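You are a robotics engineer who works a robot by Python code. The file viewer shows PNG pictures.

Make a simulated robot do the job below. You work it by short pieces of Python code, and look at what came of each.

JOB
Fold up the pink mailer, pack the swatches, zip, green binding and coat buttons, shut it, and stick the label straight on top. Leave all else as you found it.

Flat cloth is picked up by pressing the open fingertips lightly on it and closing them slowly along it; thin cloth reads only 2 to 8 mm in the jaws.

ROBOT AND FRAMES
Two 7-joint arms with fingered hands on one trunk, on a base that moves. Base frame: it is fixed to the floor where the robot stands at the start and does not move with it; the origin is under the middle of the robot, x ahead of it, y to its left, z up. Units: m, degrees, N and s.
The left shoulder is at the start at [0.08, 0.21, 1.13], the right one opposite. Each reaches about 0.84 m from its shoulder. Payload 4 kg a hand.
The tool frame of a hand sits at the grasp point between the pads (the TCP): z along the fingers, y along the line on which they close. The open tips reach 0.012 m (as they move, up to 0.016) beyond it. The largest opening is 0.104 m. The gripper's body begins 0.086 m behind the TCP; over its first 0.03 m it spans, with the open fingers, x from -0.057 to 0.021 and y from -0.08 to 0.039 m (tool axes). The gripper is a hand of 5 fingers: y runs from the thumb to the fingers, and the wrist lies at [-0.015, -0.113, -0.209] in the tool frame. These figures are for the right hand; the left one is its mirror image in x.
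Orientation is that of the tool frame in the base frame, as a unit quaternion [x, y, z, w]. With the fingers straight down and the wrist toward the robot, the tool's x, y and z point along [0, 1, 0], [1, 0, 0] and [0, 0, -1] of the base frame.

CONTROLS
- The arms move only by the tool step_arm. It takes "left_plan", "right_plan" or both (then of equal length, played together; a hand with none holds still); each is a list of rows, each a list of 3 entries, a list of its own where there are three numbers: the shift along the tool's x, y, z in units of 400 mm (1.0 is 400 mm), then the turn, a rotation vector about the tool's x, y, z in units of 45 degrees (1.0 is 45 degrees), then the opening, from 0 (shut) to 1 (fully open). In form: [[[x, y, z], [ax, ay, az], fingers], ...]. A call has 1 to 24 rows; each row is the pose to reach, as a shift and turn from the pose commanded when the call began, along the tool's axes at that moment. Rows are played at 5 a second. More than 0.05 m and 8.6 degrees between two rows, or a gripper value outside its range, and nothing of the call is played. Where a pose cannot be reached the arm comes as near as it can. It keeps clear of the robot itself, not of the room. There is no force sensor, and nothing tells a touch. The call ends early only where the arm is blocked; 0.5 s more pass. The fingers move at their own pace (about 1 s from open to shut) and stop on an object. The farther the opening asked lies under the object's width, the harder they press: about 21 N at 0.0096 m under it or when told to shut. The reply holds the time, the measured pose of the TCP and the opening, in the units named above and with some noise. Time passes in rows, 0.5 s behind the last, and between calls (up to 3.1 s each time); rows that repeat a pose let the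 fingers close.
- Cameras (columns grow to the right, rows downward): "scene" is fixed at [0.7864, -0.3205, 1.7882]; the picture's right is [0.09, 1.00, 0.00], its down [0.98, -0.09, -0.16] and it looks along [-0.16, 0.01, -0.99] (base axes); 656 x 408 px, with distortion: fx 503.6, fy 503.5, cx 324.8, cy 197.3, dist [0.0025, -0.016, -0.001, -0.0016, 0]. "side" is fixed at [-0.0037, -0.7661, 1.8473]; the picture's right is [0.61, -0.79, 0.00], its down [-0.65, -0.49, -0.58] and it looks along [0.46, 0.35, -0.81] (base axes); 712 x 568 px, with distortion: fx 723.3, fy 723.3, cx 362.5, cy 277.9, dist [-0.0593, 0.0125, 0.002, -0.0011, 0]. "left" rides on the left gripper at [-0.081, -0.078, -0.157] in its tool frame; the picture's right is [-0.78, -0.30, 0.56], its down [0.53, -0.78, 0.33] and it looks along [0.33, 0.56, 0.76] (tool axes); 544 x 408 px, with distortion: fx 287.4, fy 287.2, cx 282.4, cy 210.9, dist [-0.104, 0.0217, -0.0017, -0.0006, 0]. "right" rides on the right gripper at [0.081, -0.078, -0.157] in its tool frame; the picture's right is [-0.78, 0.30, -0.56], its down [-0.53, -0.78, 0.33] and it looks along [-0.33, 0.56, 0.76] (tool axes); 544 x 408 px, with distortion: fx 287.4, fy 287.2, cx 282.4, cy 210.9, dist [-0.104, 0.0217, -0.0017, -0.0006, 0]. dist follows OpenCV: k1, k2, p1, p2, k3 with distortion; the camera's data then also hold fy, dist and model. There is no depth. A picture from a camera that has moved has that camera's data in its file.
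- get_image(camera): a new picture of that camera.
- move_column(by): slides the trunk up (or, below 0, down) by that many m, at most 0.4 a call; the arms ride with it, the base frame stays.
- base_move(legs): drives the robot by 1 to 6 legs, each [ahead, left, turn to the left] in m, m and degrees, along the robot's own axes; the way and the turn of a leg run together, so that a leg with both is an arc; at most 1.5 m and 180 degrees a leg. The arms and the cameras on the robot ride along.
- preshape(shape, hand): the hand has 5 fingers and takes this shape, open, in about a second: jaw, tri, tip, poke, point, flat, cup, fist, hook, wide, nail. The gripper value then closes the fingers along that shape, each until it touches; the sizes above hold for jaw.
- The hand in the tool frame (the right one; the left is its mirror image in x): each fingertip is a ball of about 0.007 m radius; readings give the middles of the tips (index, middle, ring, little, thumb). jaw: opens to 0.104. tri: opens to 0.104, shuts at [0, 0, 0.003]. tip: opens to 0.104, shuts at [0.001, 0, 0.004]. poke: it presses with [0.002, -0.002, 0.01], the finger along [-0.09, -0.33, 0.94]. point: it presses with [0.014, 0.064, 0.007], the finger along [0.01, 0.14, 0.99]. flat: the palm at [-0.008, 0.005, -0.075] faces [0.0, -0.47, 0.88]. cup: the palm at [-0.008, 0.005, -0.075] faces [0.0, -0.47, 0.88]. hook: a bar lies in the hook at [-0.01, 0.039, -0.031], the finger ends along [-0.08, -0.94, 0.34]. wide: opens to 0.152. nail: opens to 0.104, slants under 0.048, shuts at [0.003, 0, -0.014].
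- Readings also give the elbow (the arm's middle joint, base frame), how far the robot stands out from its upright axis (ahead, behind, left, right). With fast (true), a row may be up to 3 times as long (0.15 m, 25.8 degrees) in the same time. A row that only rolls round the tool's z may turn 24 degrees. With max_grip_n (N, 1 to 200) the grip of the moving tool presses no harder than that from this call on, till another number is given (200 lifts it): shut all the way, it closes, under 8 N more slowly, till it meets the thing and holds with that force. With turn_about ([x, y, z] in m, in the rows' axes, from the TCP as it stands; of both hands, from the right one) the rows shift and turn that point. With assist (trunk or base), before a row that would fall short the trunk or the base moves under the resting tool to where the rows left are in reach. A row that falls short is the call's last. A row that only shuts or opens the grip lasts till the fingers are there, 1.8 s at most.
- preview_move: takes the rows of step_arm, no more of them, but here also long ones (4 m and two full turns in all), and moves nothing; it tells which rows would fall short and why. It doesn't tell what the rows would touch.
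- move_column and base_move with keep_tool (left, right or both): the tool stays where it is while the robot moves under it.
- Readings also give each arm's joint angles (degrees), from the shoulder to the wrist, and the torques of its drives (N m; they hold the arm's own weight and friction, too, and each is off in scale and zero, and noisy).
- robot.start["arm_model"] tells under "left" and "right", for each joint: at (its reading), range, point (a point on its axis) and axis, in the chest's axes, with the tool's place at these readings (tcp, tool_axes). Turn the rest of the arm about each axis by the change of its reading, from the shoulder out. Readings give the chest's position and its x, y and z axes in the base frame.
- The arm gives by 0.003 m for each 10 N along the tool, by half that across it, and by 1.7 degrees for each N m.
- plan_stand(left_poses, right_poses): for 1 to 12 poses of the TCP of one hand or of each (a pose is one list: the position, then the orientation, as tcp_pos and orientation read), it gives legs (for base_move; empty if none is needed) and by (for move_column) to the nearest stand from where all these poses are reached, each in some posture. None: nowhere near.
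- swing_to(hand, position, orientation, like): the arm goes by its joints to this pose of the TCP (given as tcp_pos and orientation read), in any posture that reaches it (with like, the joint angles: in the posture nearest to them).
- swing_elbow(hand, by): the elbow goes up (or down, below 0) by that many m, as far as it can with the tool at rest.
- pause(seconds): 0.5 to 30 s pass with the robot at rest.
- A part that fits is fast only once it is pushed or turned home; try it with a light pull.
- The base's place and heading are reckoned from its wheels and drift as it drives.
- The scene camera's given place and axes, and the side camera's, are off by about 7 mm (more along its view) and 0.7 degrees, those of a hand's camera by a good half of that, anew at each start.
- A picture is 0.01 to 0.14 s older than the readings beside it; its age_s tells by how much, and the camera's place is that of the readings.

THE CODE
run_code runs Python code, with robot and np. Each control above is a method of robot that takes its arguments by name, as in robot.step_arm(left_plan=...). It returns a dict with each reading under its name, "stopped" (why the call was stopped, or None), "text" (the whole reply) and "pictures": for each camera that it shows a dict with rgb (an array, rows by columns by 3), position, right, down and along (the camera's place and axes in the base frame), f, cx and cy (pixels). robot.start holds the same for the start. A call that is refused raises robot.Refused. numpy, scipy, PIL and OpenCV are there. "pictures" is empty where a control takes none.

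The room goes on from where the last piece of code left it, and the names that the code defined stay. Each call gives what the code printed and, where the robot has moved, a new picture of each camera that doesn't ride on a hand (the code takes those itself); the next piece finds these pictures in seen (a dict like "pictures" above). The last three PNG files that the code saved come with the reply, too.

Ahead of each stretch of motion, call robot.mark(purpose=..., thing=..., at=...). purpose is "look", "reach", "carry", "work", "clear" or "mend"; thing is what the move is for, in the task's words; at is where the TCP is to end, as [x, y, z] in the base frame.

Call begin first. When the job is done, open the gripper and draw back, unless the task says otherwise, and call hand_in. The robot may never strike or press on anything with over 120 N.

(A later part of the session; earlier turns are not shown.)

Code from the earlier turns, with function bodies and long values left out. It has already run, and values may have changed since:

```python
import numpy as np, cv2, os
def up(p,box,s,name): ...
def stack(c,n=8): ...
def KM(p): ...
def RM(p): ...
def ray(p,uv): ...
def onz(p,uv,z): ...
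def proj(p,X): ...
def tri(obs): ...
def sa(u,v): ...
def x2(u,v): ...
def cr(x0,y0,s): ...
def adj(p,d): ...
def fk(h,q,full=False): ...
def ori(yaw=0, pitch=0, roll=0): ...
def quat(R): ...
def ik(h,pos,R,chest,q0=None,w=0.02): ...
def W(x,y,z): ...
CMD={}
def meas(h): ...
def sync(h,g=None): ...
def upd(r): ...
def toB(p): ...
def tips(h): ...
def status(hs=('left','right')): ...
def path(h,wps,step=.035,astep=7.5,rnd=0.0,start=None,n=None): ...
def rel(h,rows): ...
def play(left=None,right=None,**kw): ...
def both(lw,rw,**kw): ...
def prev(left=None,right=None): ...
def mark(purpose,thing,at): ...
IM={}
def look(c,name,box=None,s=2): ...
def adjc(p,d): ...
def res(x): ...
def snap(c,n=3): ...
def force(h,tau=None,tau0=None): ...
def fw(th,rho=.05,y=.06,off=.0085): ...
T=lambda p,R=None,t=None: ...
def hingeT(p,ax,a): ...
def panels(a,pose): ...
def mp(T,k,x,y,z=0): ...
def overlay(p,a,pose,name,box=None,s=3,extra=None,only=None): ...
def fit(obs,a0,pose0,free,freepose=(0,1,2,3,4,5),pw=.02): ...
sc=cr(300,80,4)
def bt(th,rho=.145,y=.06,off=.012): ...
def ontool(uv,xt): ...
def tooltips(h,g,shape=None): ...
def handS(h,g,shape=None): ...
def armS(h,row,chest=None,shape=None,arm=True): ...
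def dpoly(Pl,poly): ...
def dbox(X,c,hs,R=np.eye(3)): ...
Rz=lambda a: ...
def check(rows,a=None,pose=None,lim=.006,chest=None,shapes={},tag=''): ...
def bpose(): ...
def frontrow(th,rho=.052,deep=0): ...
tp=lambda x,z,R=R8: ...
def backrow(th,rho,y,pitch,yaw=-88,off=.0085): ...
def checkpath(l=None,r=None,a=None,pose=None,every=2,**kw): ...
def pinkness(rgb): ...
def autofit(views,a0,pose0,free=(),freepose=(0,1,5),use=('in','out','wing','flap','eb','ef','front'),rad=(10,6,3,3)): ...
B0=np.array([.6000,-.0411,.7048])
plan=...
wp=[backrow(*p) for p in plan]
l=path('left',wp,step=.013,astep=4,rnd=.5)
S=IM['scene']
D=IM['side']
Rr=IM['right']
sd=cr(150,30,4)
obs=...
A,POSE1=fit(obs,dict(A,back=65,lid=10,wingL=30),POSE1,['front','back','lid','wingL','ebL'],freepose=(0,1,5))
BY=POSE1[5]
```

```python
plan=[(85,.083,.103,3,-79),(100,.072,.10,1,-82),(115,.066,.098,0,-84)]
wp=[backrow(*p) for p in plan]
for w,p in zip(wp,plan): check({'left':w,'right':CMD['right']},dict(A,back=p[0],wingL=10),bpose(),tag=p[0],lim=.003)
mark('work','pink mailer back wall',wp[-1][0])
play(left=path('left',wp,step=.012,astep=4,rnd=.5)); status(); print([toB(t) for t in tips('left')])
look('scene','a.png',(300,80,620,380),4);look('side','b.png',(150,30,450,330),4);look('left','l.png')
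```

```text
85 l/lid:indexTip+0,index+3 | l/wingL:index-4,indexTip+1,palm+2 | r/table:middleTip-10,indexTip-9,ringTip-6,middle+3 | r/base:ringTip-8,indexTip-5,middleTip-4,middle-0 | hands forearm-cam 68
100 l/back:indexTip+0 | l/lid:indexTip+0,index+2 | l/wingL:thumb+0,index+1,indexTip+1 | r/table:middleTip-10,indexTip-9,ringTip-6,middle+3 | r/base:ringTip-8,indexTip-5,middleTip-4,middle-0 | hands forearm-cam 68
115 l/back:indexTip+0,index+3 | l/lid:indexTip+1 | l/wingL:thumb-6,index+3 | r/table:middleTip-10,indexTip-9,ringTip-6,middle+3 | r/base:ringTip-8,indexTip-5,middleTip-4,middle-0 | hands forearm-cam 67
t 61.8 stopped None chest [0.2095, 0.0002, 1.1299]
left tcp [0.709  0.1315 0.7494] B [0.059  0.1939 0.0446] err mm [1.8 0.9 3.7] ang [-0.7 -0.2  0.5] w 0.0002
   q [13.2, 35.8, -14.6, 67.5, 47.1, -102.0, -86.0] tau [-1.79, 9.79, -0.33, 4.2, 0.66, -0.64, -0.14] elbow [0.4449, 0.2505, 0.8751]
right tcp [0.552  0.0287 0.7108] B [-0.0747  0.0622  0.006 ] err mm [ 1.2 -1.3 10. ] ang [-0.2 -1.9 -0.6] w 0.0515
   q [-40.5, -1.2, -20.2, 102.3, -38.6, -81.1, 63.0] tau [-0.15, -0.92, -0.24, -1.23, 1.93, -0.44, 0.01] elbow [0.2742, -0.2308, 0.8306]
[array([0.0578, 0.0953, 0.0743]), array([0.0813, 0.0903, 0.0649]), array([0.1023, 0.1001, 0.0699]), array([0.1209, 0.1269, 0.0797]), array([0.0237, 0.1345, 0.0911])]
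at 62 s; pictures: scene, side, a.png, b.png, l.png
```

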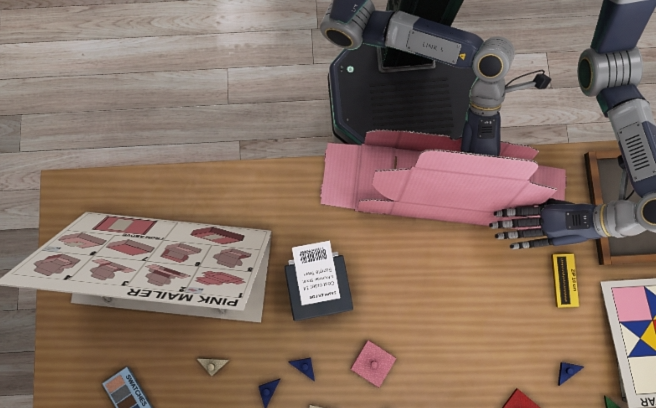

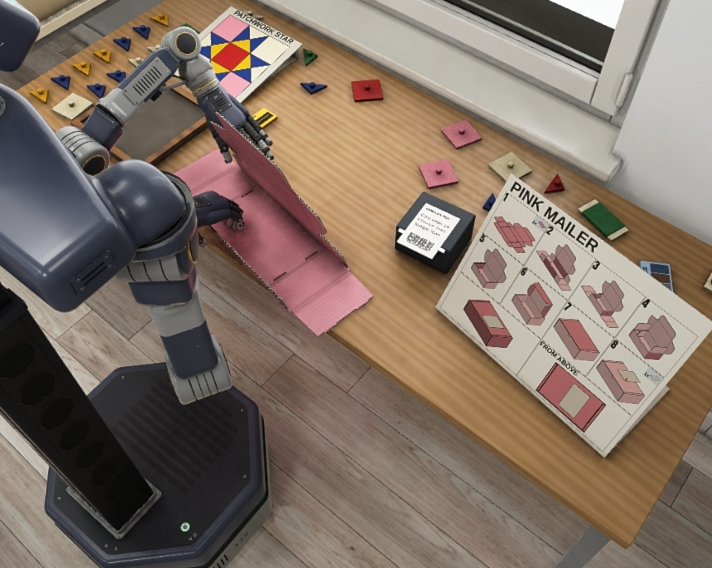

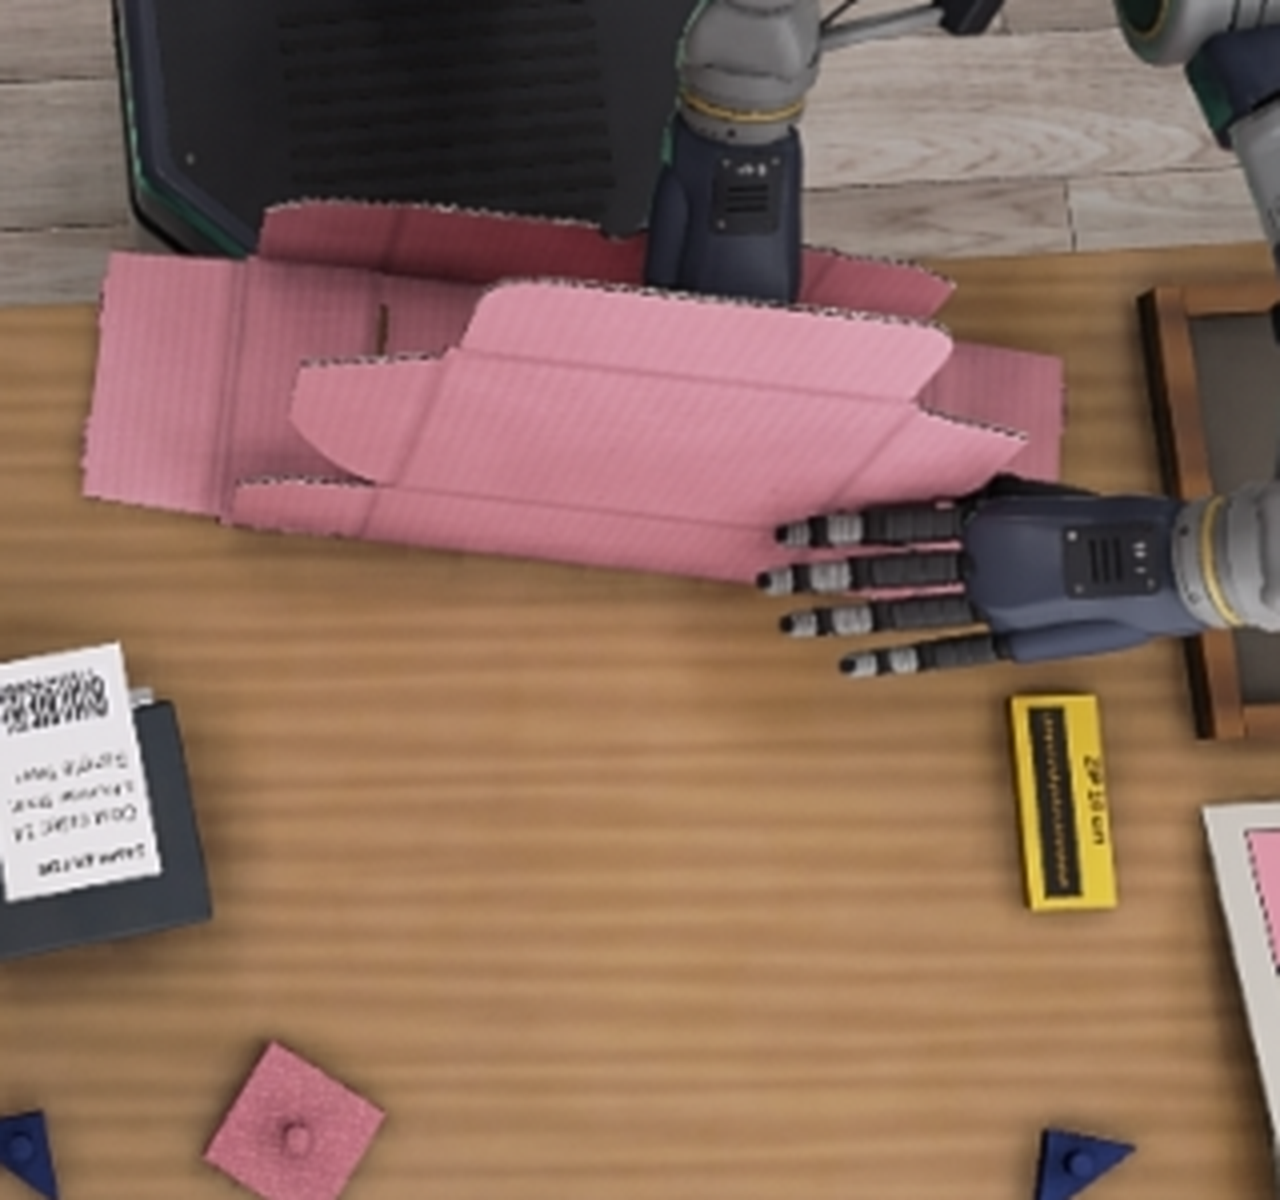

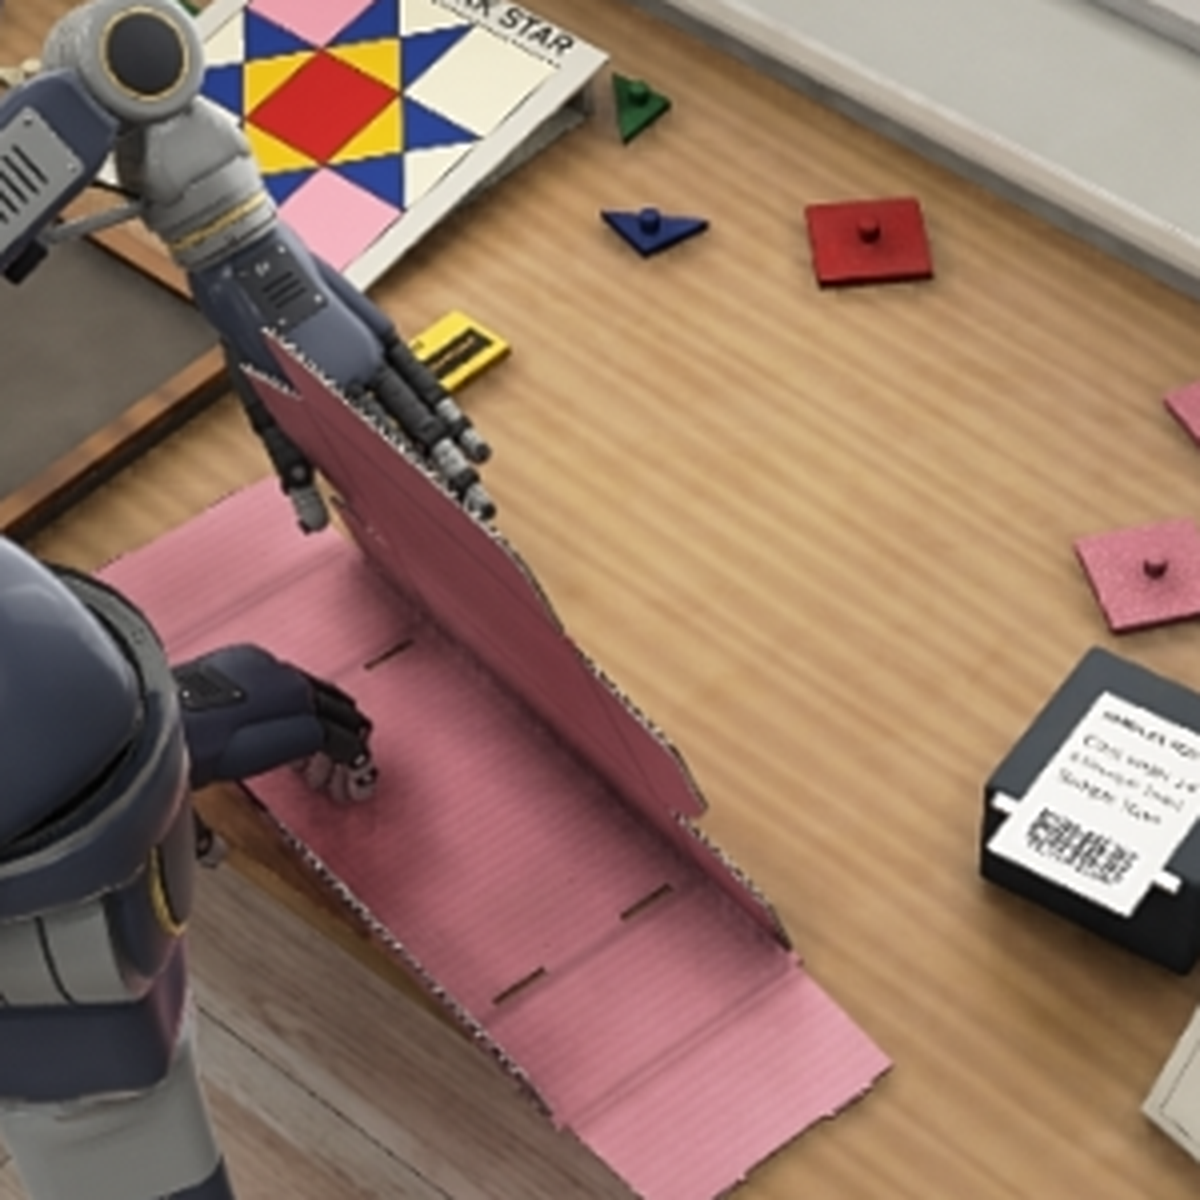

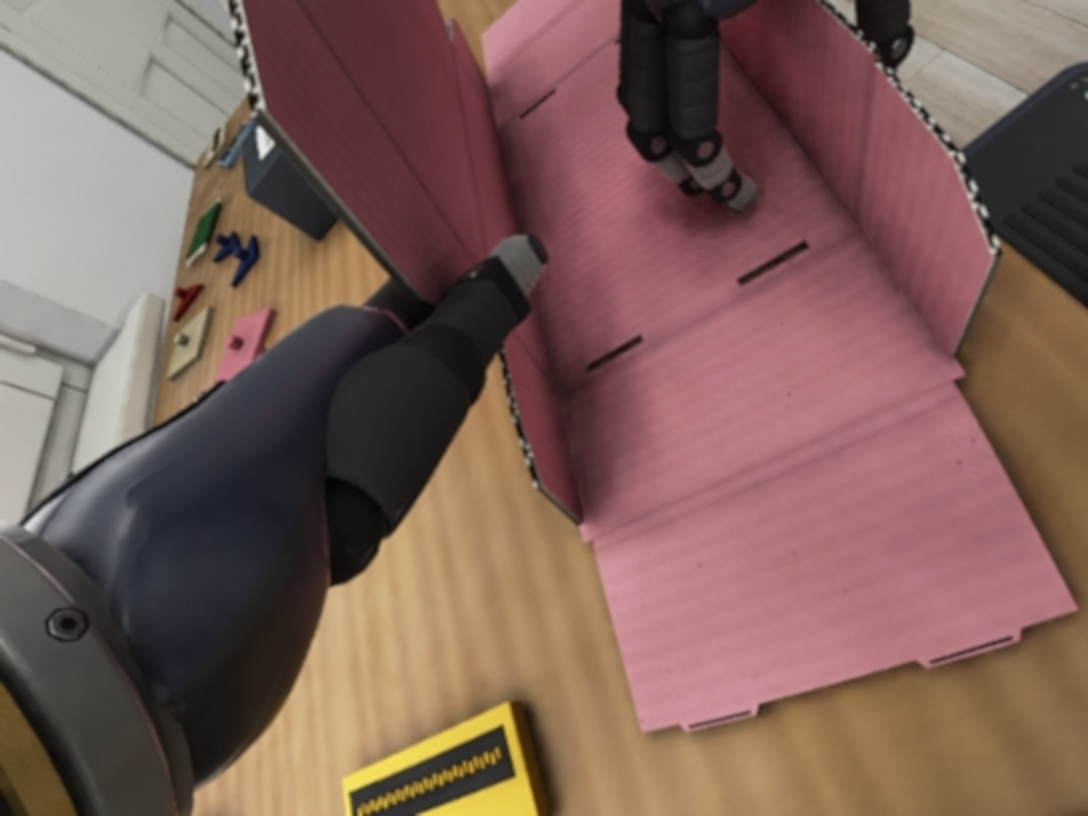

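```python
plan=[(128,.056,.096,0,-85,.006),(142,.054,.095,0,-86,.003),(154,.054,.095,0,-86,0.)]
wp=[backrow(*p) for p in plan]
mark('work','pink mailer back wall',wp[-1][0])
play(left=path('left',wp,step=.01,astep=4,rnd=.5)); status(); print([toB(t) for t in tips('left')])
look('scene','a.png',(300,80,620,380),4);look('side','b.png',(150,30,450,330),4);look('left','l.png')
```

```text
t 63.3 stopped None chest [0.2086, 0.0007, 1.1298]
left tcp [0.6851 0.1324 0.7132] B [0.0354 0.1901 0.0084] err mm [ 3.  -0.1  7.2] ang [-2.2  0.   0.7] w 0.0002
   q [14.8, 30.1, -15.0, 68.2, 47.0, -100.1, -91.2] tau [-2.43, 4.97, -1.71, 2.35, -0.44, -0.71, -0.28] elbow [0.4167, 0.2504, 0.8612]
right tcp [0.5533 0.0292 0.7117] B [-0.0735  0.063   0.0069] err mm [ 2.5 -0.8 10.9] ang [ 0.1 -2.  -0.5] w 0.052
   q [-40.5, -1.2, -20.2, 102.3, -38.6, -81.0, 63.0] tau [0.16, -0.95, 0.07, -1.03, 1.78, -0.49, 0.01] elbow [0.2742, -0.2308, 0.8306]
[array([0.0327, 0.0906, 0.04  ]), array([0.0543, 0.0864, 0.0314]), array([0.0756, 0.0956, 0.0362]), array([0.0944, 0.1214, 0.0468]), array([-0.0011,  0.1315,  0.0576])]
at 63 s; pictures: scene, side, a.png, b.png, l.png
```

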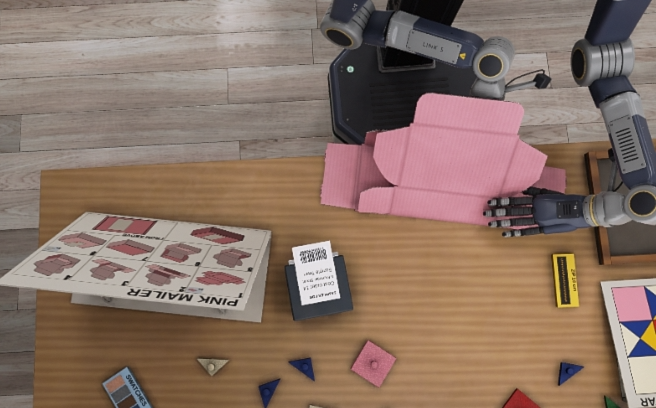

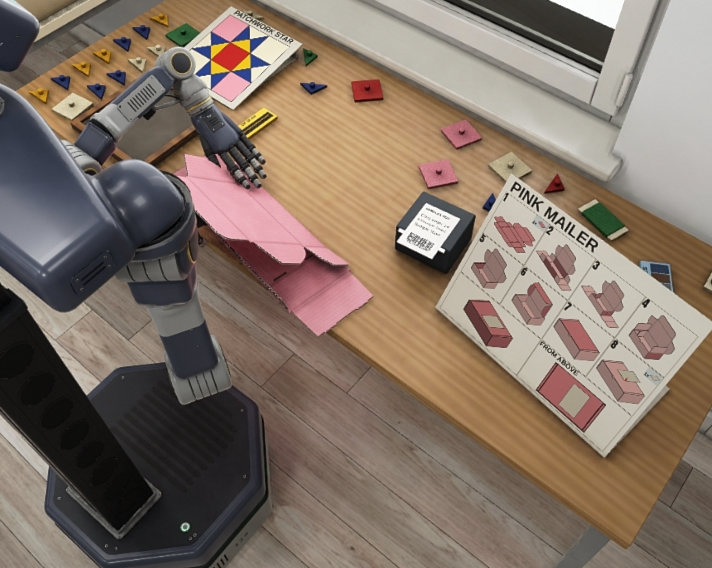

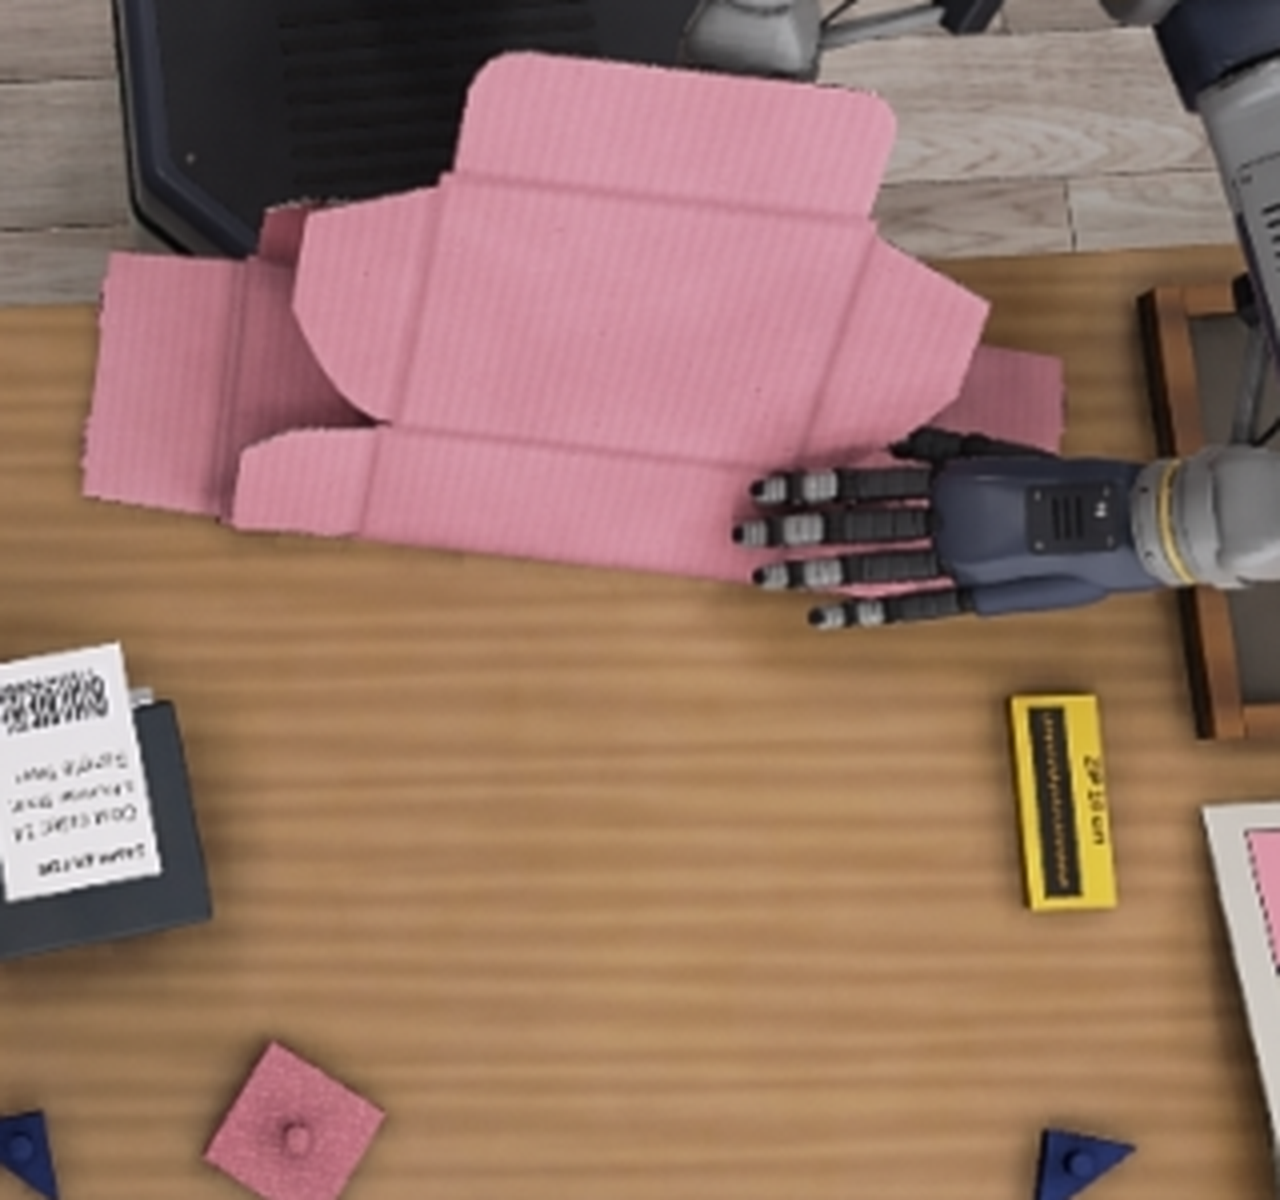

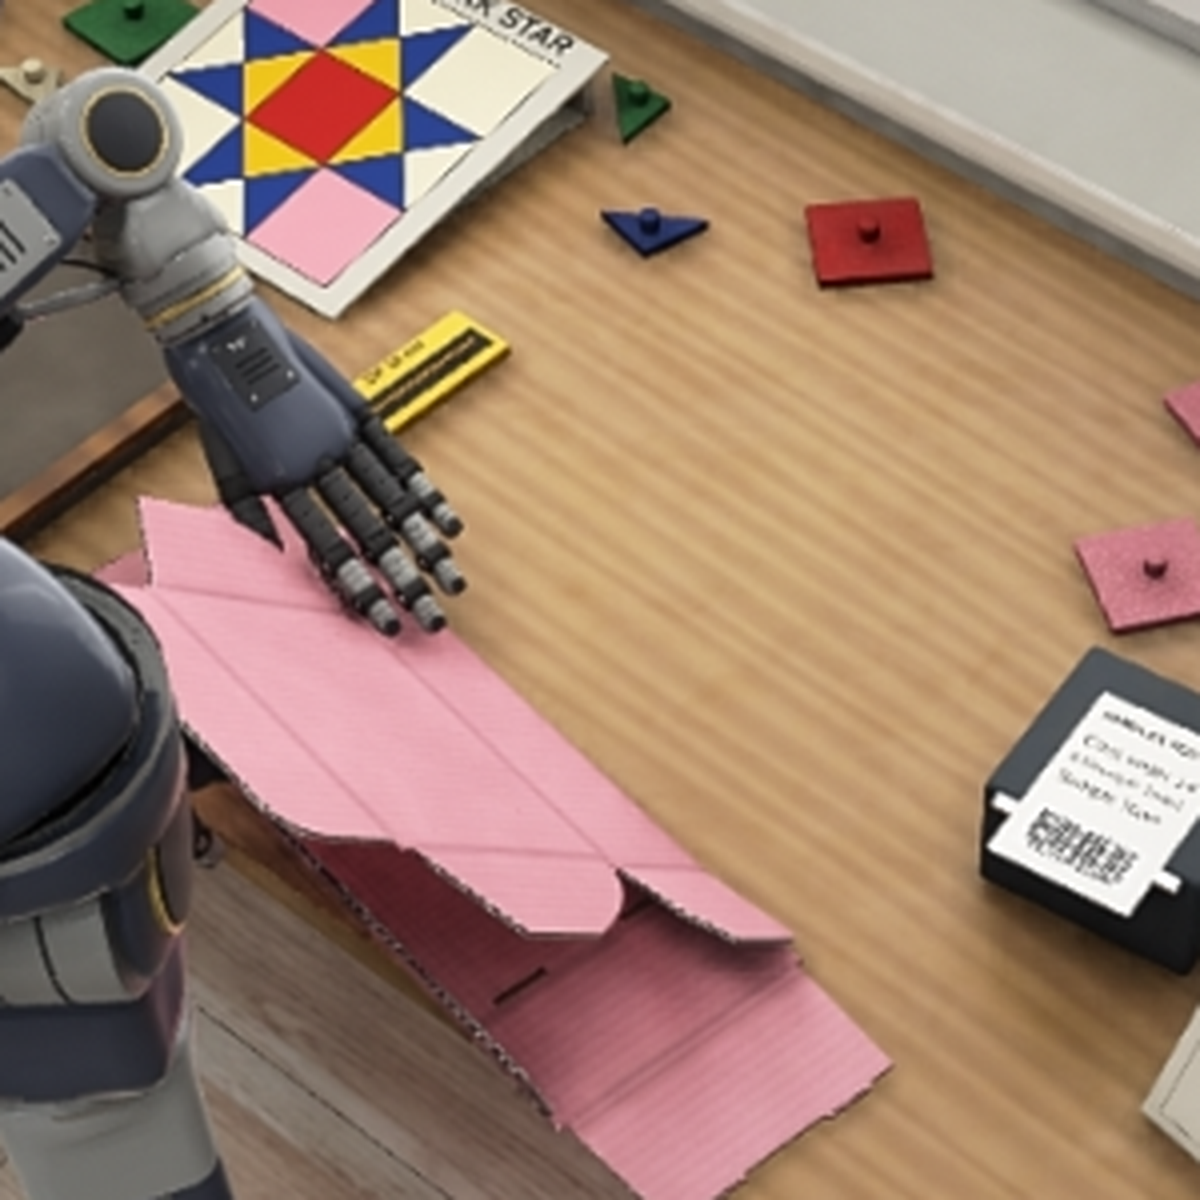

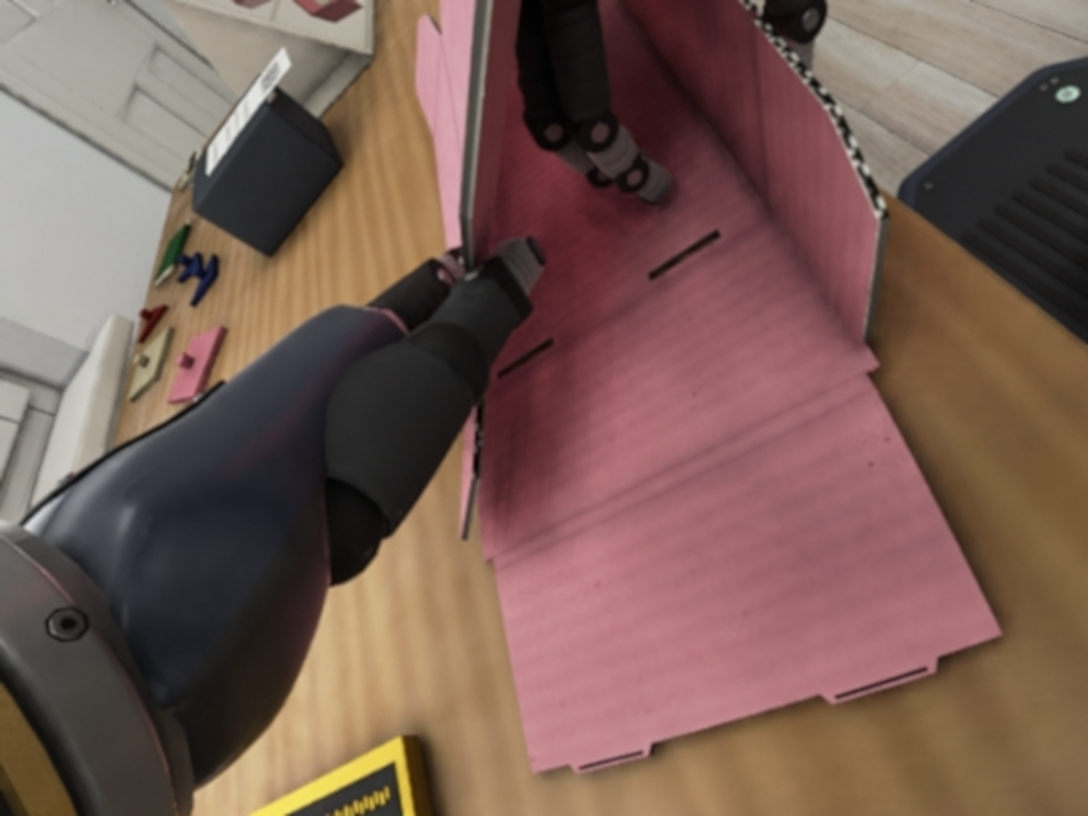

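```python
S=IM['scene'];D=IM['side'];Lf=IM['left']
obs=[(S,sc(991,303),('wingL',.261,.166,-.0028)),(S,sc(308,214),('wingR',.261,-.166,-.0028)),(S,sc(442,173),('lid',.29,-.104,-.0028)),(S,sc(875,221),('lid',.29,.104,-.0028)),(S,sc(241,449),('ebR',.127,-.1823,-.0028)),(S,sc(392,424),('lid',.147,-.104,-.0028)),
(D,sd(525,933),('wingR',.261,-.166,-.0028)),(D,sd(140,496),('wingL',.261,.166,-.0028)),(D,sd(733,938),('ebR',.127,-.1823,-.0028)),(D,sd(617,866),('lid',.147,-.104,-.0028))]
A,_=fit(obs,dict(A,back=145,lid=-15,wingL=0),POSE1,['back','lid','wingL','ebR'],freepose=())
overlay(Lf,A,POSE1,'l.png',s=2,only=['back','lid','eb','wing','slot'])
```

```text
{'back': np.float64(143.1), 'lid': np.float64(-4.8), 'wingL': np.float64(-17.8), 'ebR': np.float64(-7.9)} [  0.613   -0.047    0.7055   0.       0.     -11.3608] res [2.7 1.2 1.2 2.1 1.4 1.1 1.9 2.5 2.8 2.5]
at 63 s; pictures: l.png
```

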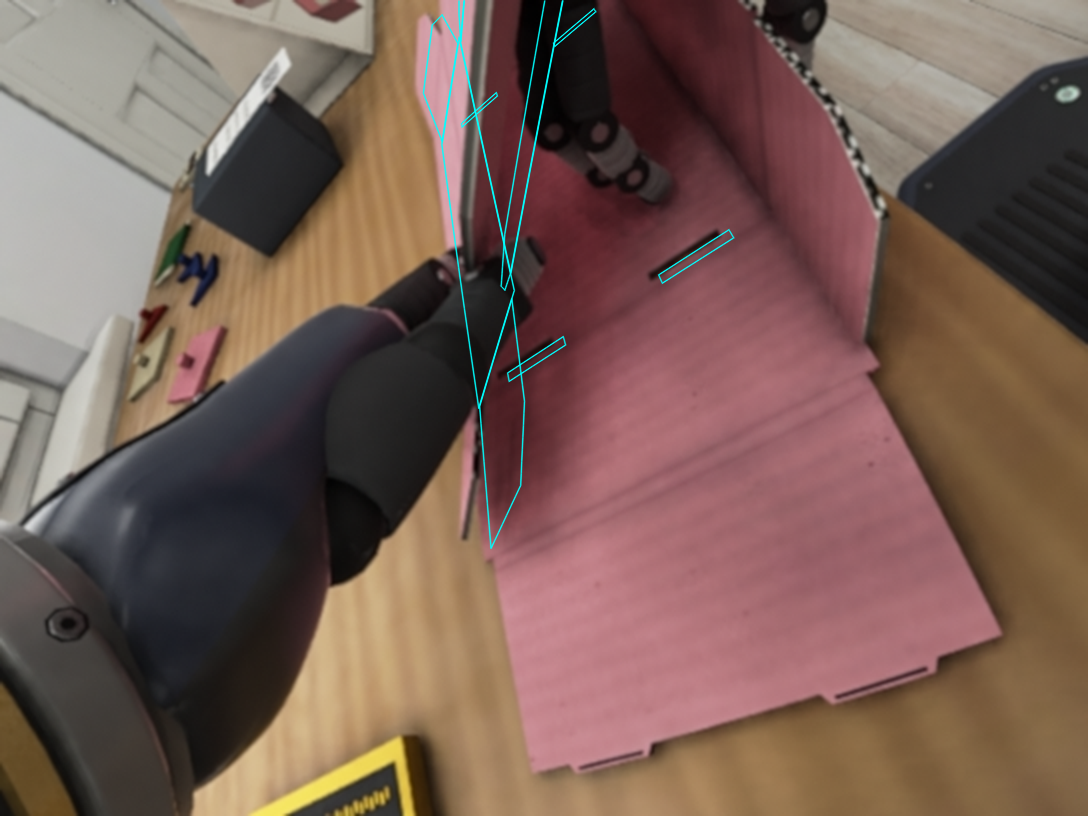

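```python
c=CMD['left']; tgt=c[0]+Rz(BY)@np.array([-.007,0,-.019])
mark('work','pink mailer back wall',tgt)
play(left=path('left',[(tgt,)],step=.007)); status(); print([toB(t) for t in tips('left')])
look('scene','a.png',(300,60,620,260),4);look('side','b.png',(150,130,400,330),5);look('left','l.png')
```

```text
t 64.4 stopped None chest [0.2082, 0.0006, 1.1298]
left tcp [0.681  0.1335 0.7016] B [ 0.0311  0.1904 -0.0032] err mm [ 5.8 -0.3 14.6] ang [-4.5  0.2  1.4] w 0.0002
   q [15.7, 28.9, -14.2, 66.5, 48.4, -98.9, -93.7] tau [-3.38, 0.72, -3.84, -0.65, -3.07, -1.16, -0.63] elbow [0.4095, 0.2474, 0.8577]
right tcp [0.5531 0.0288 0.7113] B [-0.0736  0.0626  0.0065] err mm [ 2.3 -1.2 10.5] ang [-0.  -1.9 -0.5] w 0.0525
   q [-40.5, -1.3, -20.2, 102.2, -38.6, -80.8, 63.1] tau [-0.1, -0.58, -0.19, -0.88, 1.75, -0.39, 0.0] elbow [0.2742, -0.2308, 0.8306]
[array([0.0302, 0.091 , 0.038 ]), array([0.0515, 0.0871, 0.0242]), array([0.0723, 0.0975, 0.0286]), array([0.0907, 0.124 , 0.0382]), array([-0.0045,  0.1335,  0.0479])]
at 64 s; pictures: scene, side, a.png, b.png, l.png
```

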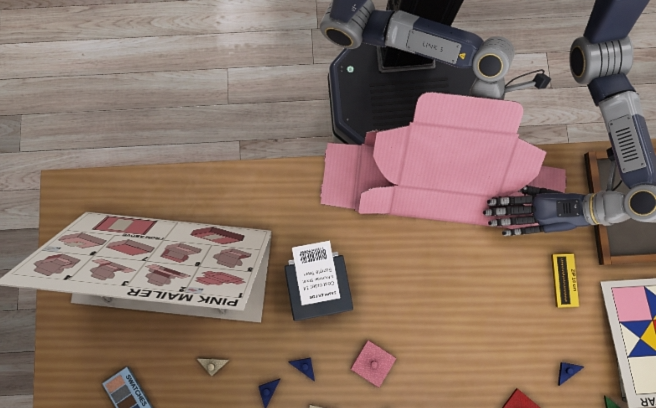

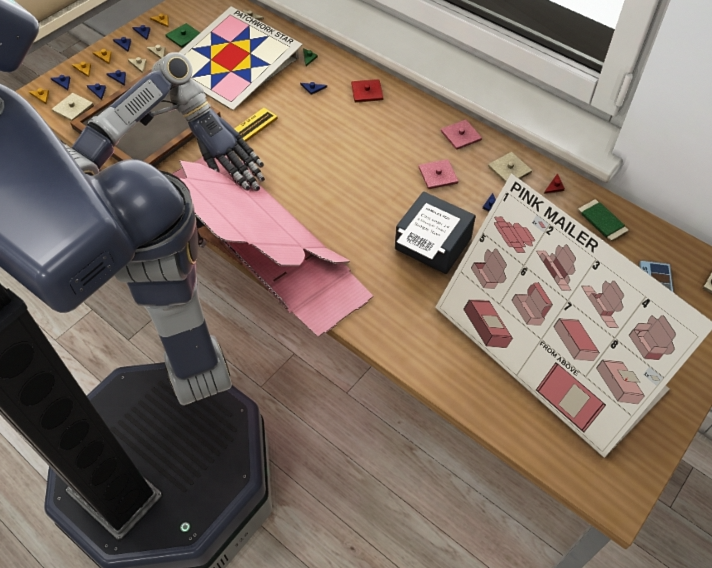

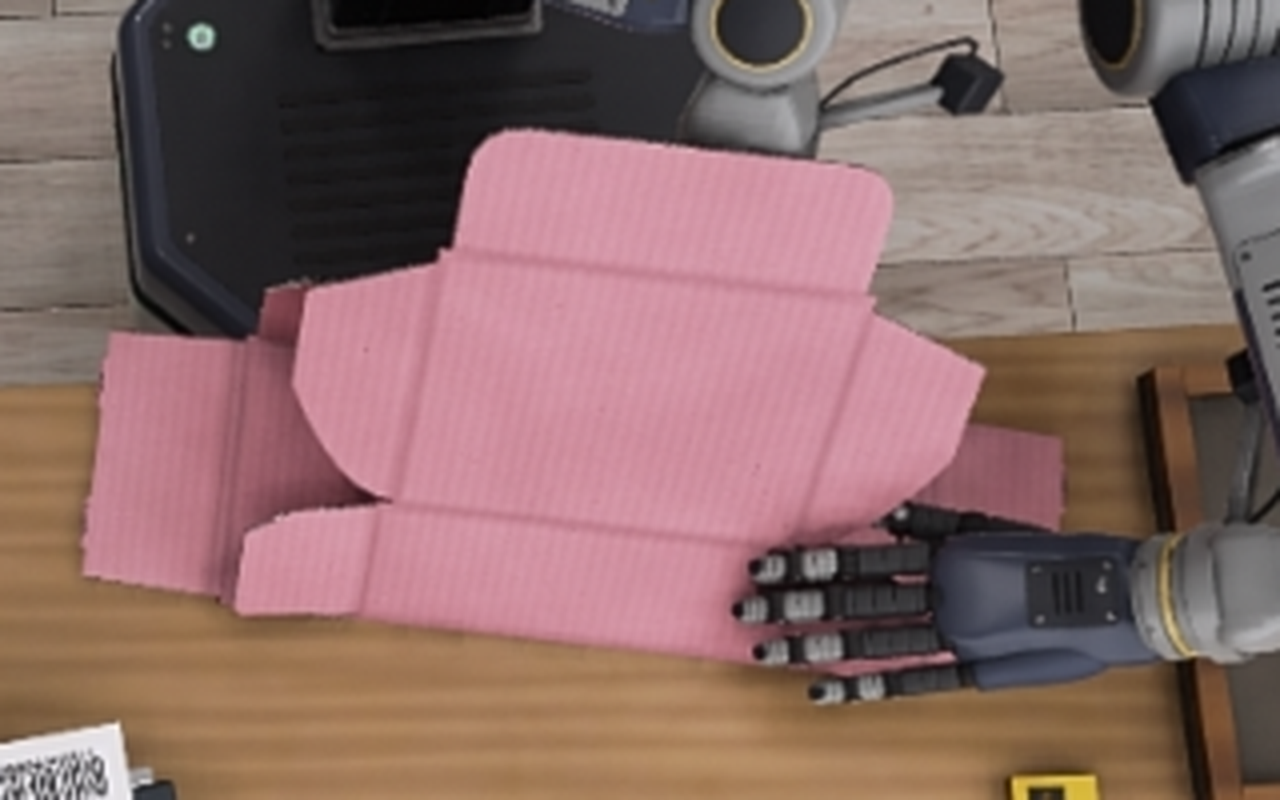

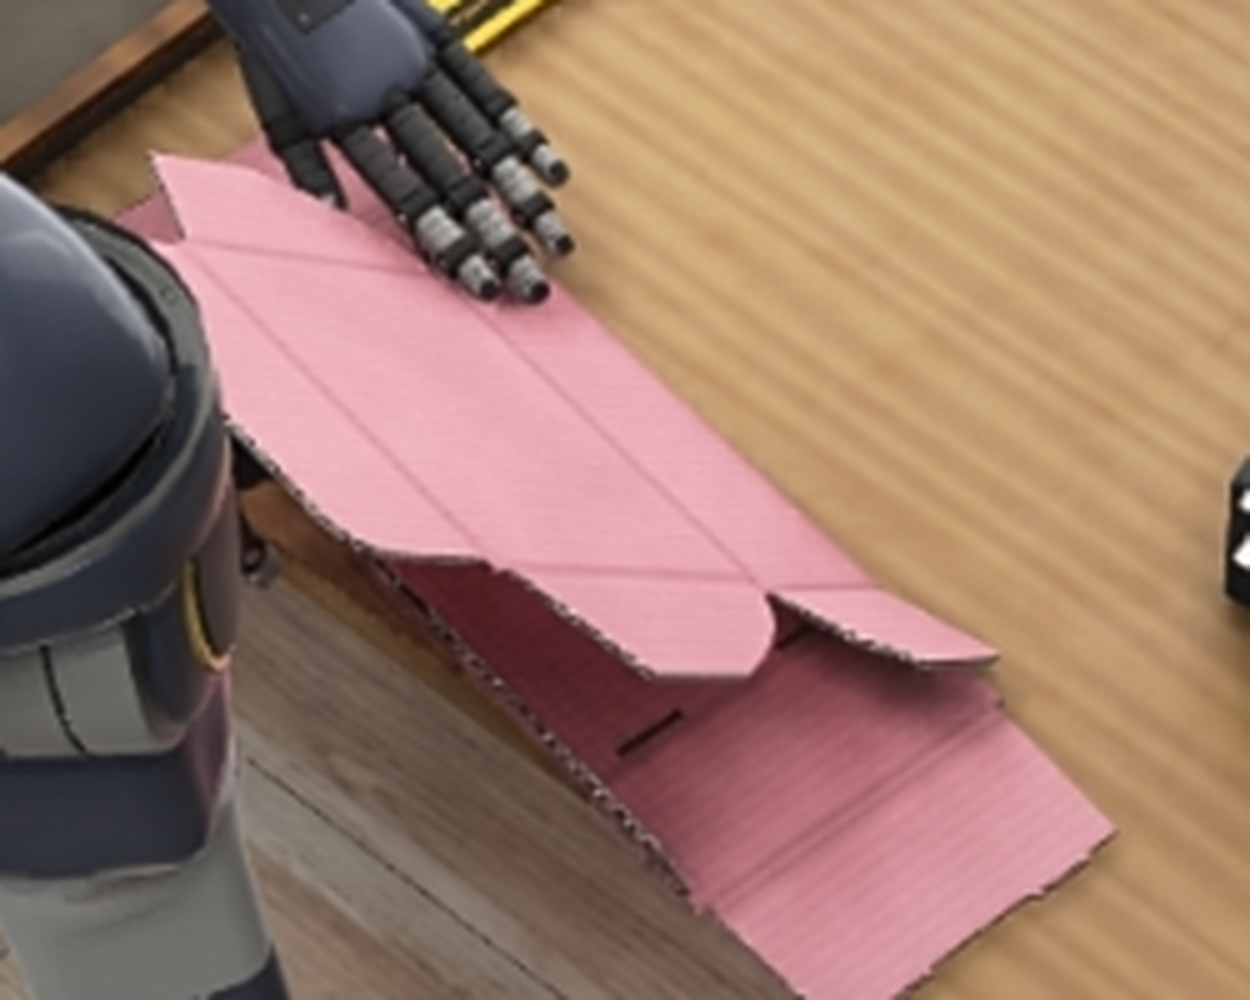

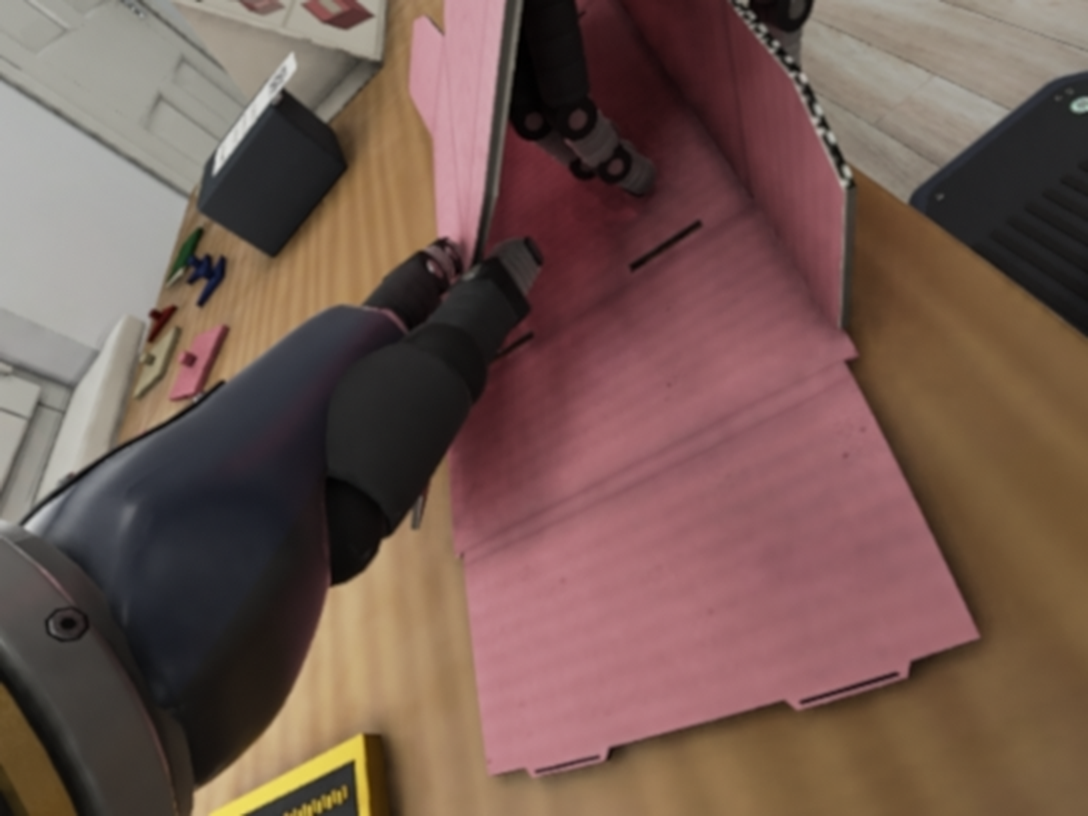

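```python
wp=[backrow(140,.056,.095,0,-85,.008),backrow(115,.06,.097,0,-85,.012),backrow(90,.066,.098,0,-85,.012),backrow(68,.072,.10,0,-85,.012),backrow(66,.075,.21,2,-80,.014)]
mark('clear','pink mailer back wall',wp[-1][0])
l=path('left',wp[:4],step=.016,rnd=.5); l+=path('left',wp[4:],step=.028,start=l[-1])
play(left=l); status(); print([toB(t) for t in tips('left')])
look('scene','a.png',(300,80,620,300),4);look('side','b.png',(150,30,450,350),4);look('left','l.png')
```

```text
t 67.3 stopped None chest [0.2116, 0.0009, 1.1298]
left tcp [0.7862 0.2279 0.7433] B [0.1157 0.3037 0.0385] err mm [ 1.2 -0.4  1.4] ang [ 0.2 -0.  -0. ] w 0.0959
   q [18.7, 54.9, -11.9, 33.3, 47.7, -96.5, -102.0] tau [-0.69, 15.39, 0.85, 5.94, 0.87, -0.21, 0.11] elbow [0.5064, 0.287, 0.9392]
right tcp [0.5524 0.0296 0.7108] B [-0.0745  0.0632  0.006 ] err mm [ 1.6 -0.4 10. ] ang [-0.  -1.9 -0.5] w 0.0525
   q [-40.5, -1.2, -20.2, 102.3, -38.5, -81.0, 62.9] tau [0.13, -1.24, 0.21, -1.13, 1.72, -0.46, -0.02] elbow [0.2742, -0.2308, 0.8306]
[array([0.12  , 0.2071, 0.0666]), array([0.1459, 0.202 , 0.0621]), array([0.1645, 0.2131, 0.0657]), array([0.1825, 0.2394, 0.0775]), array([0.0854, 0.2419, 0.0874])]
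at 67 s; pictures: scene, side, a.png, b.png, l.png
```

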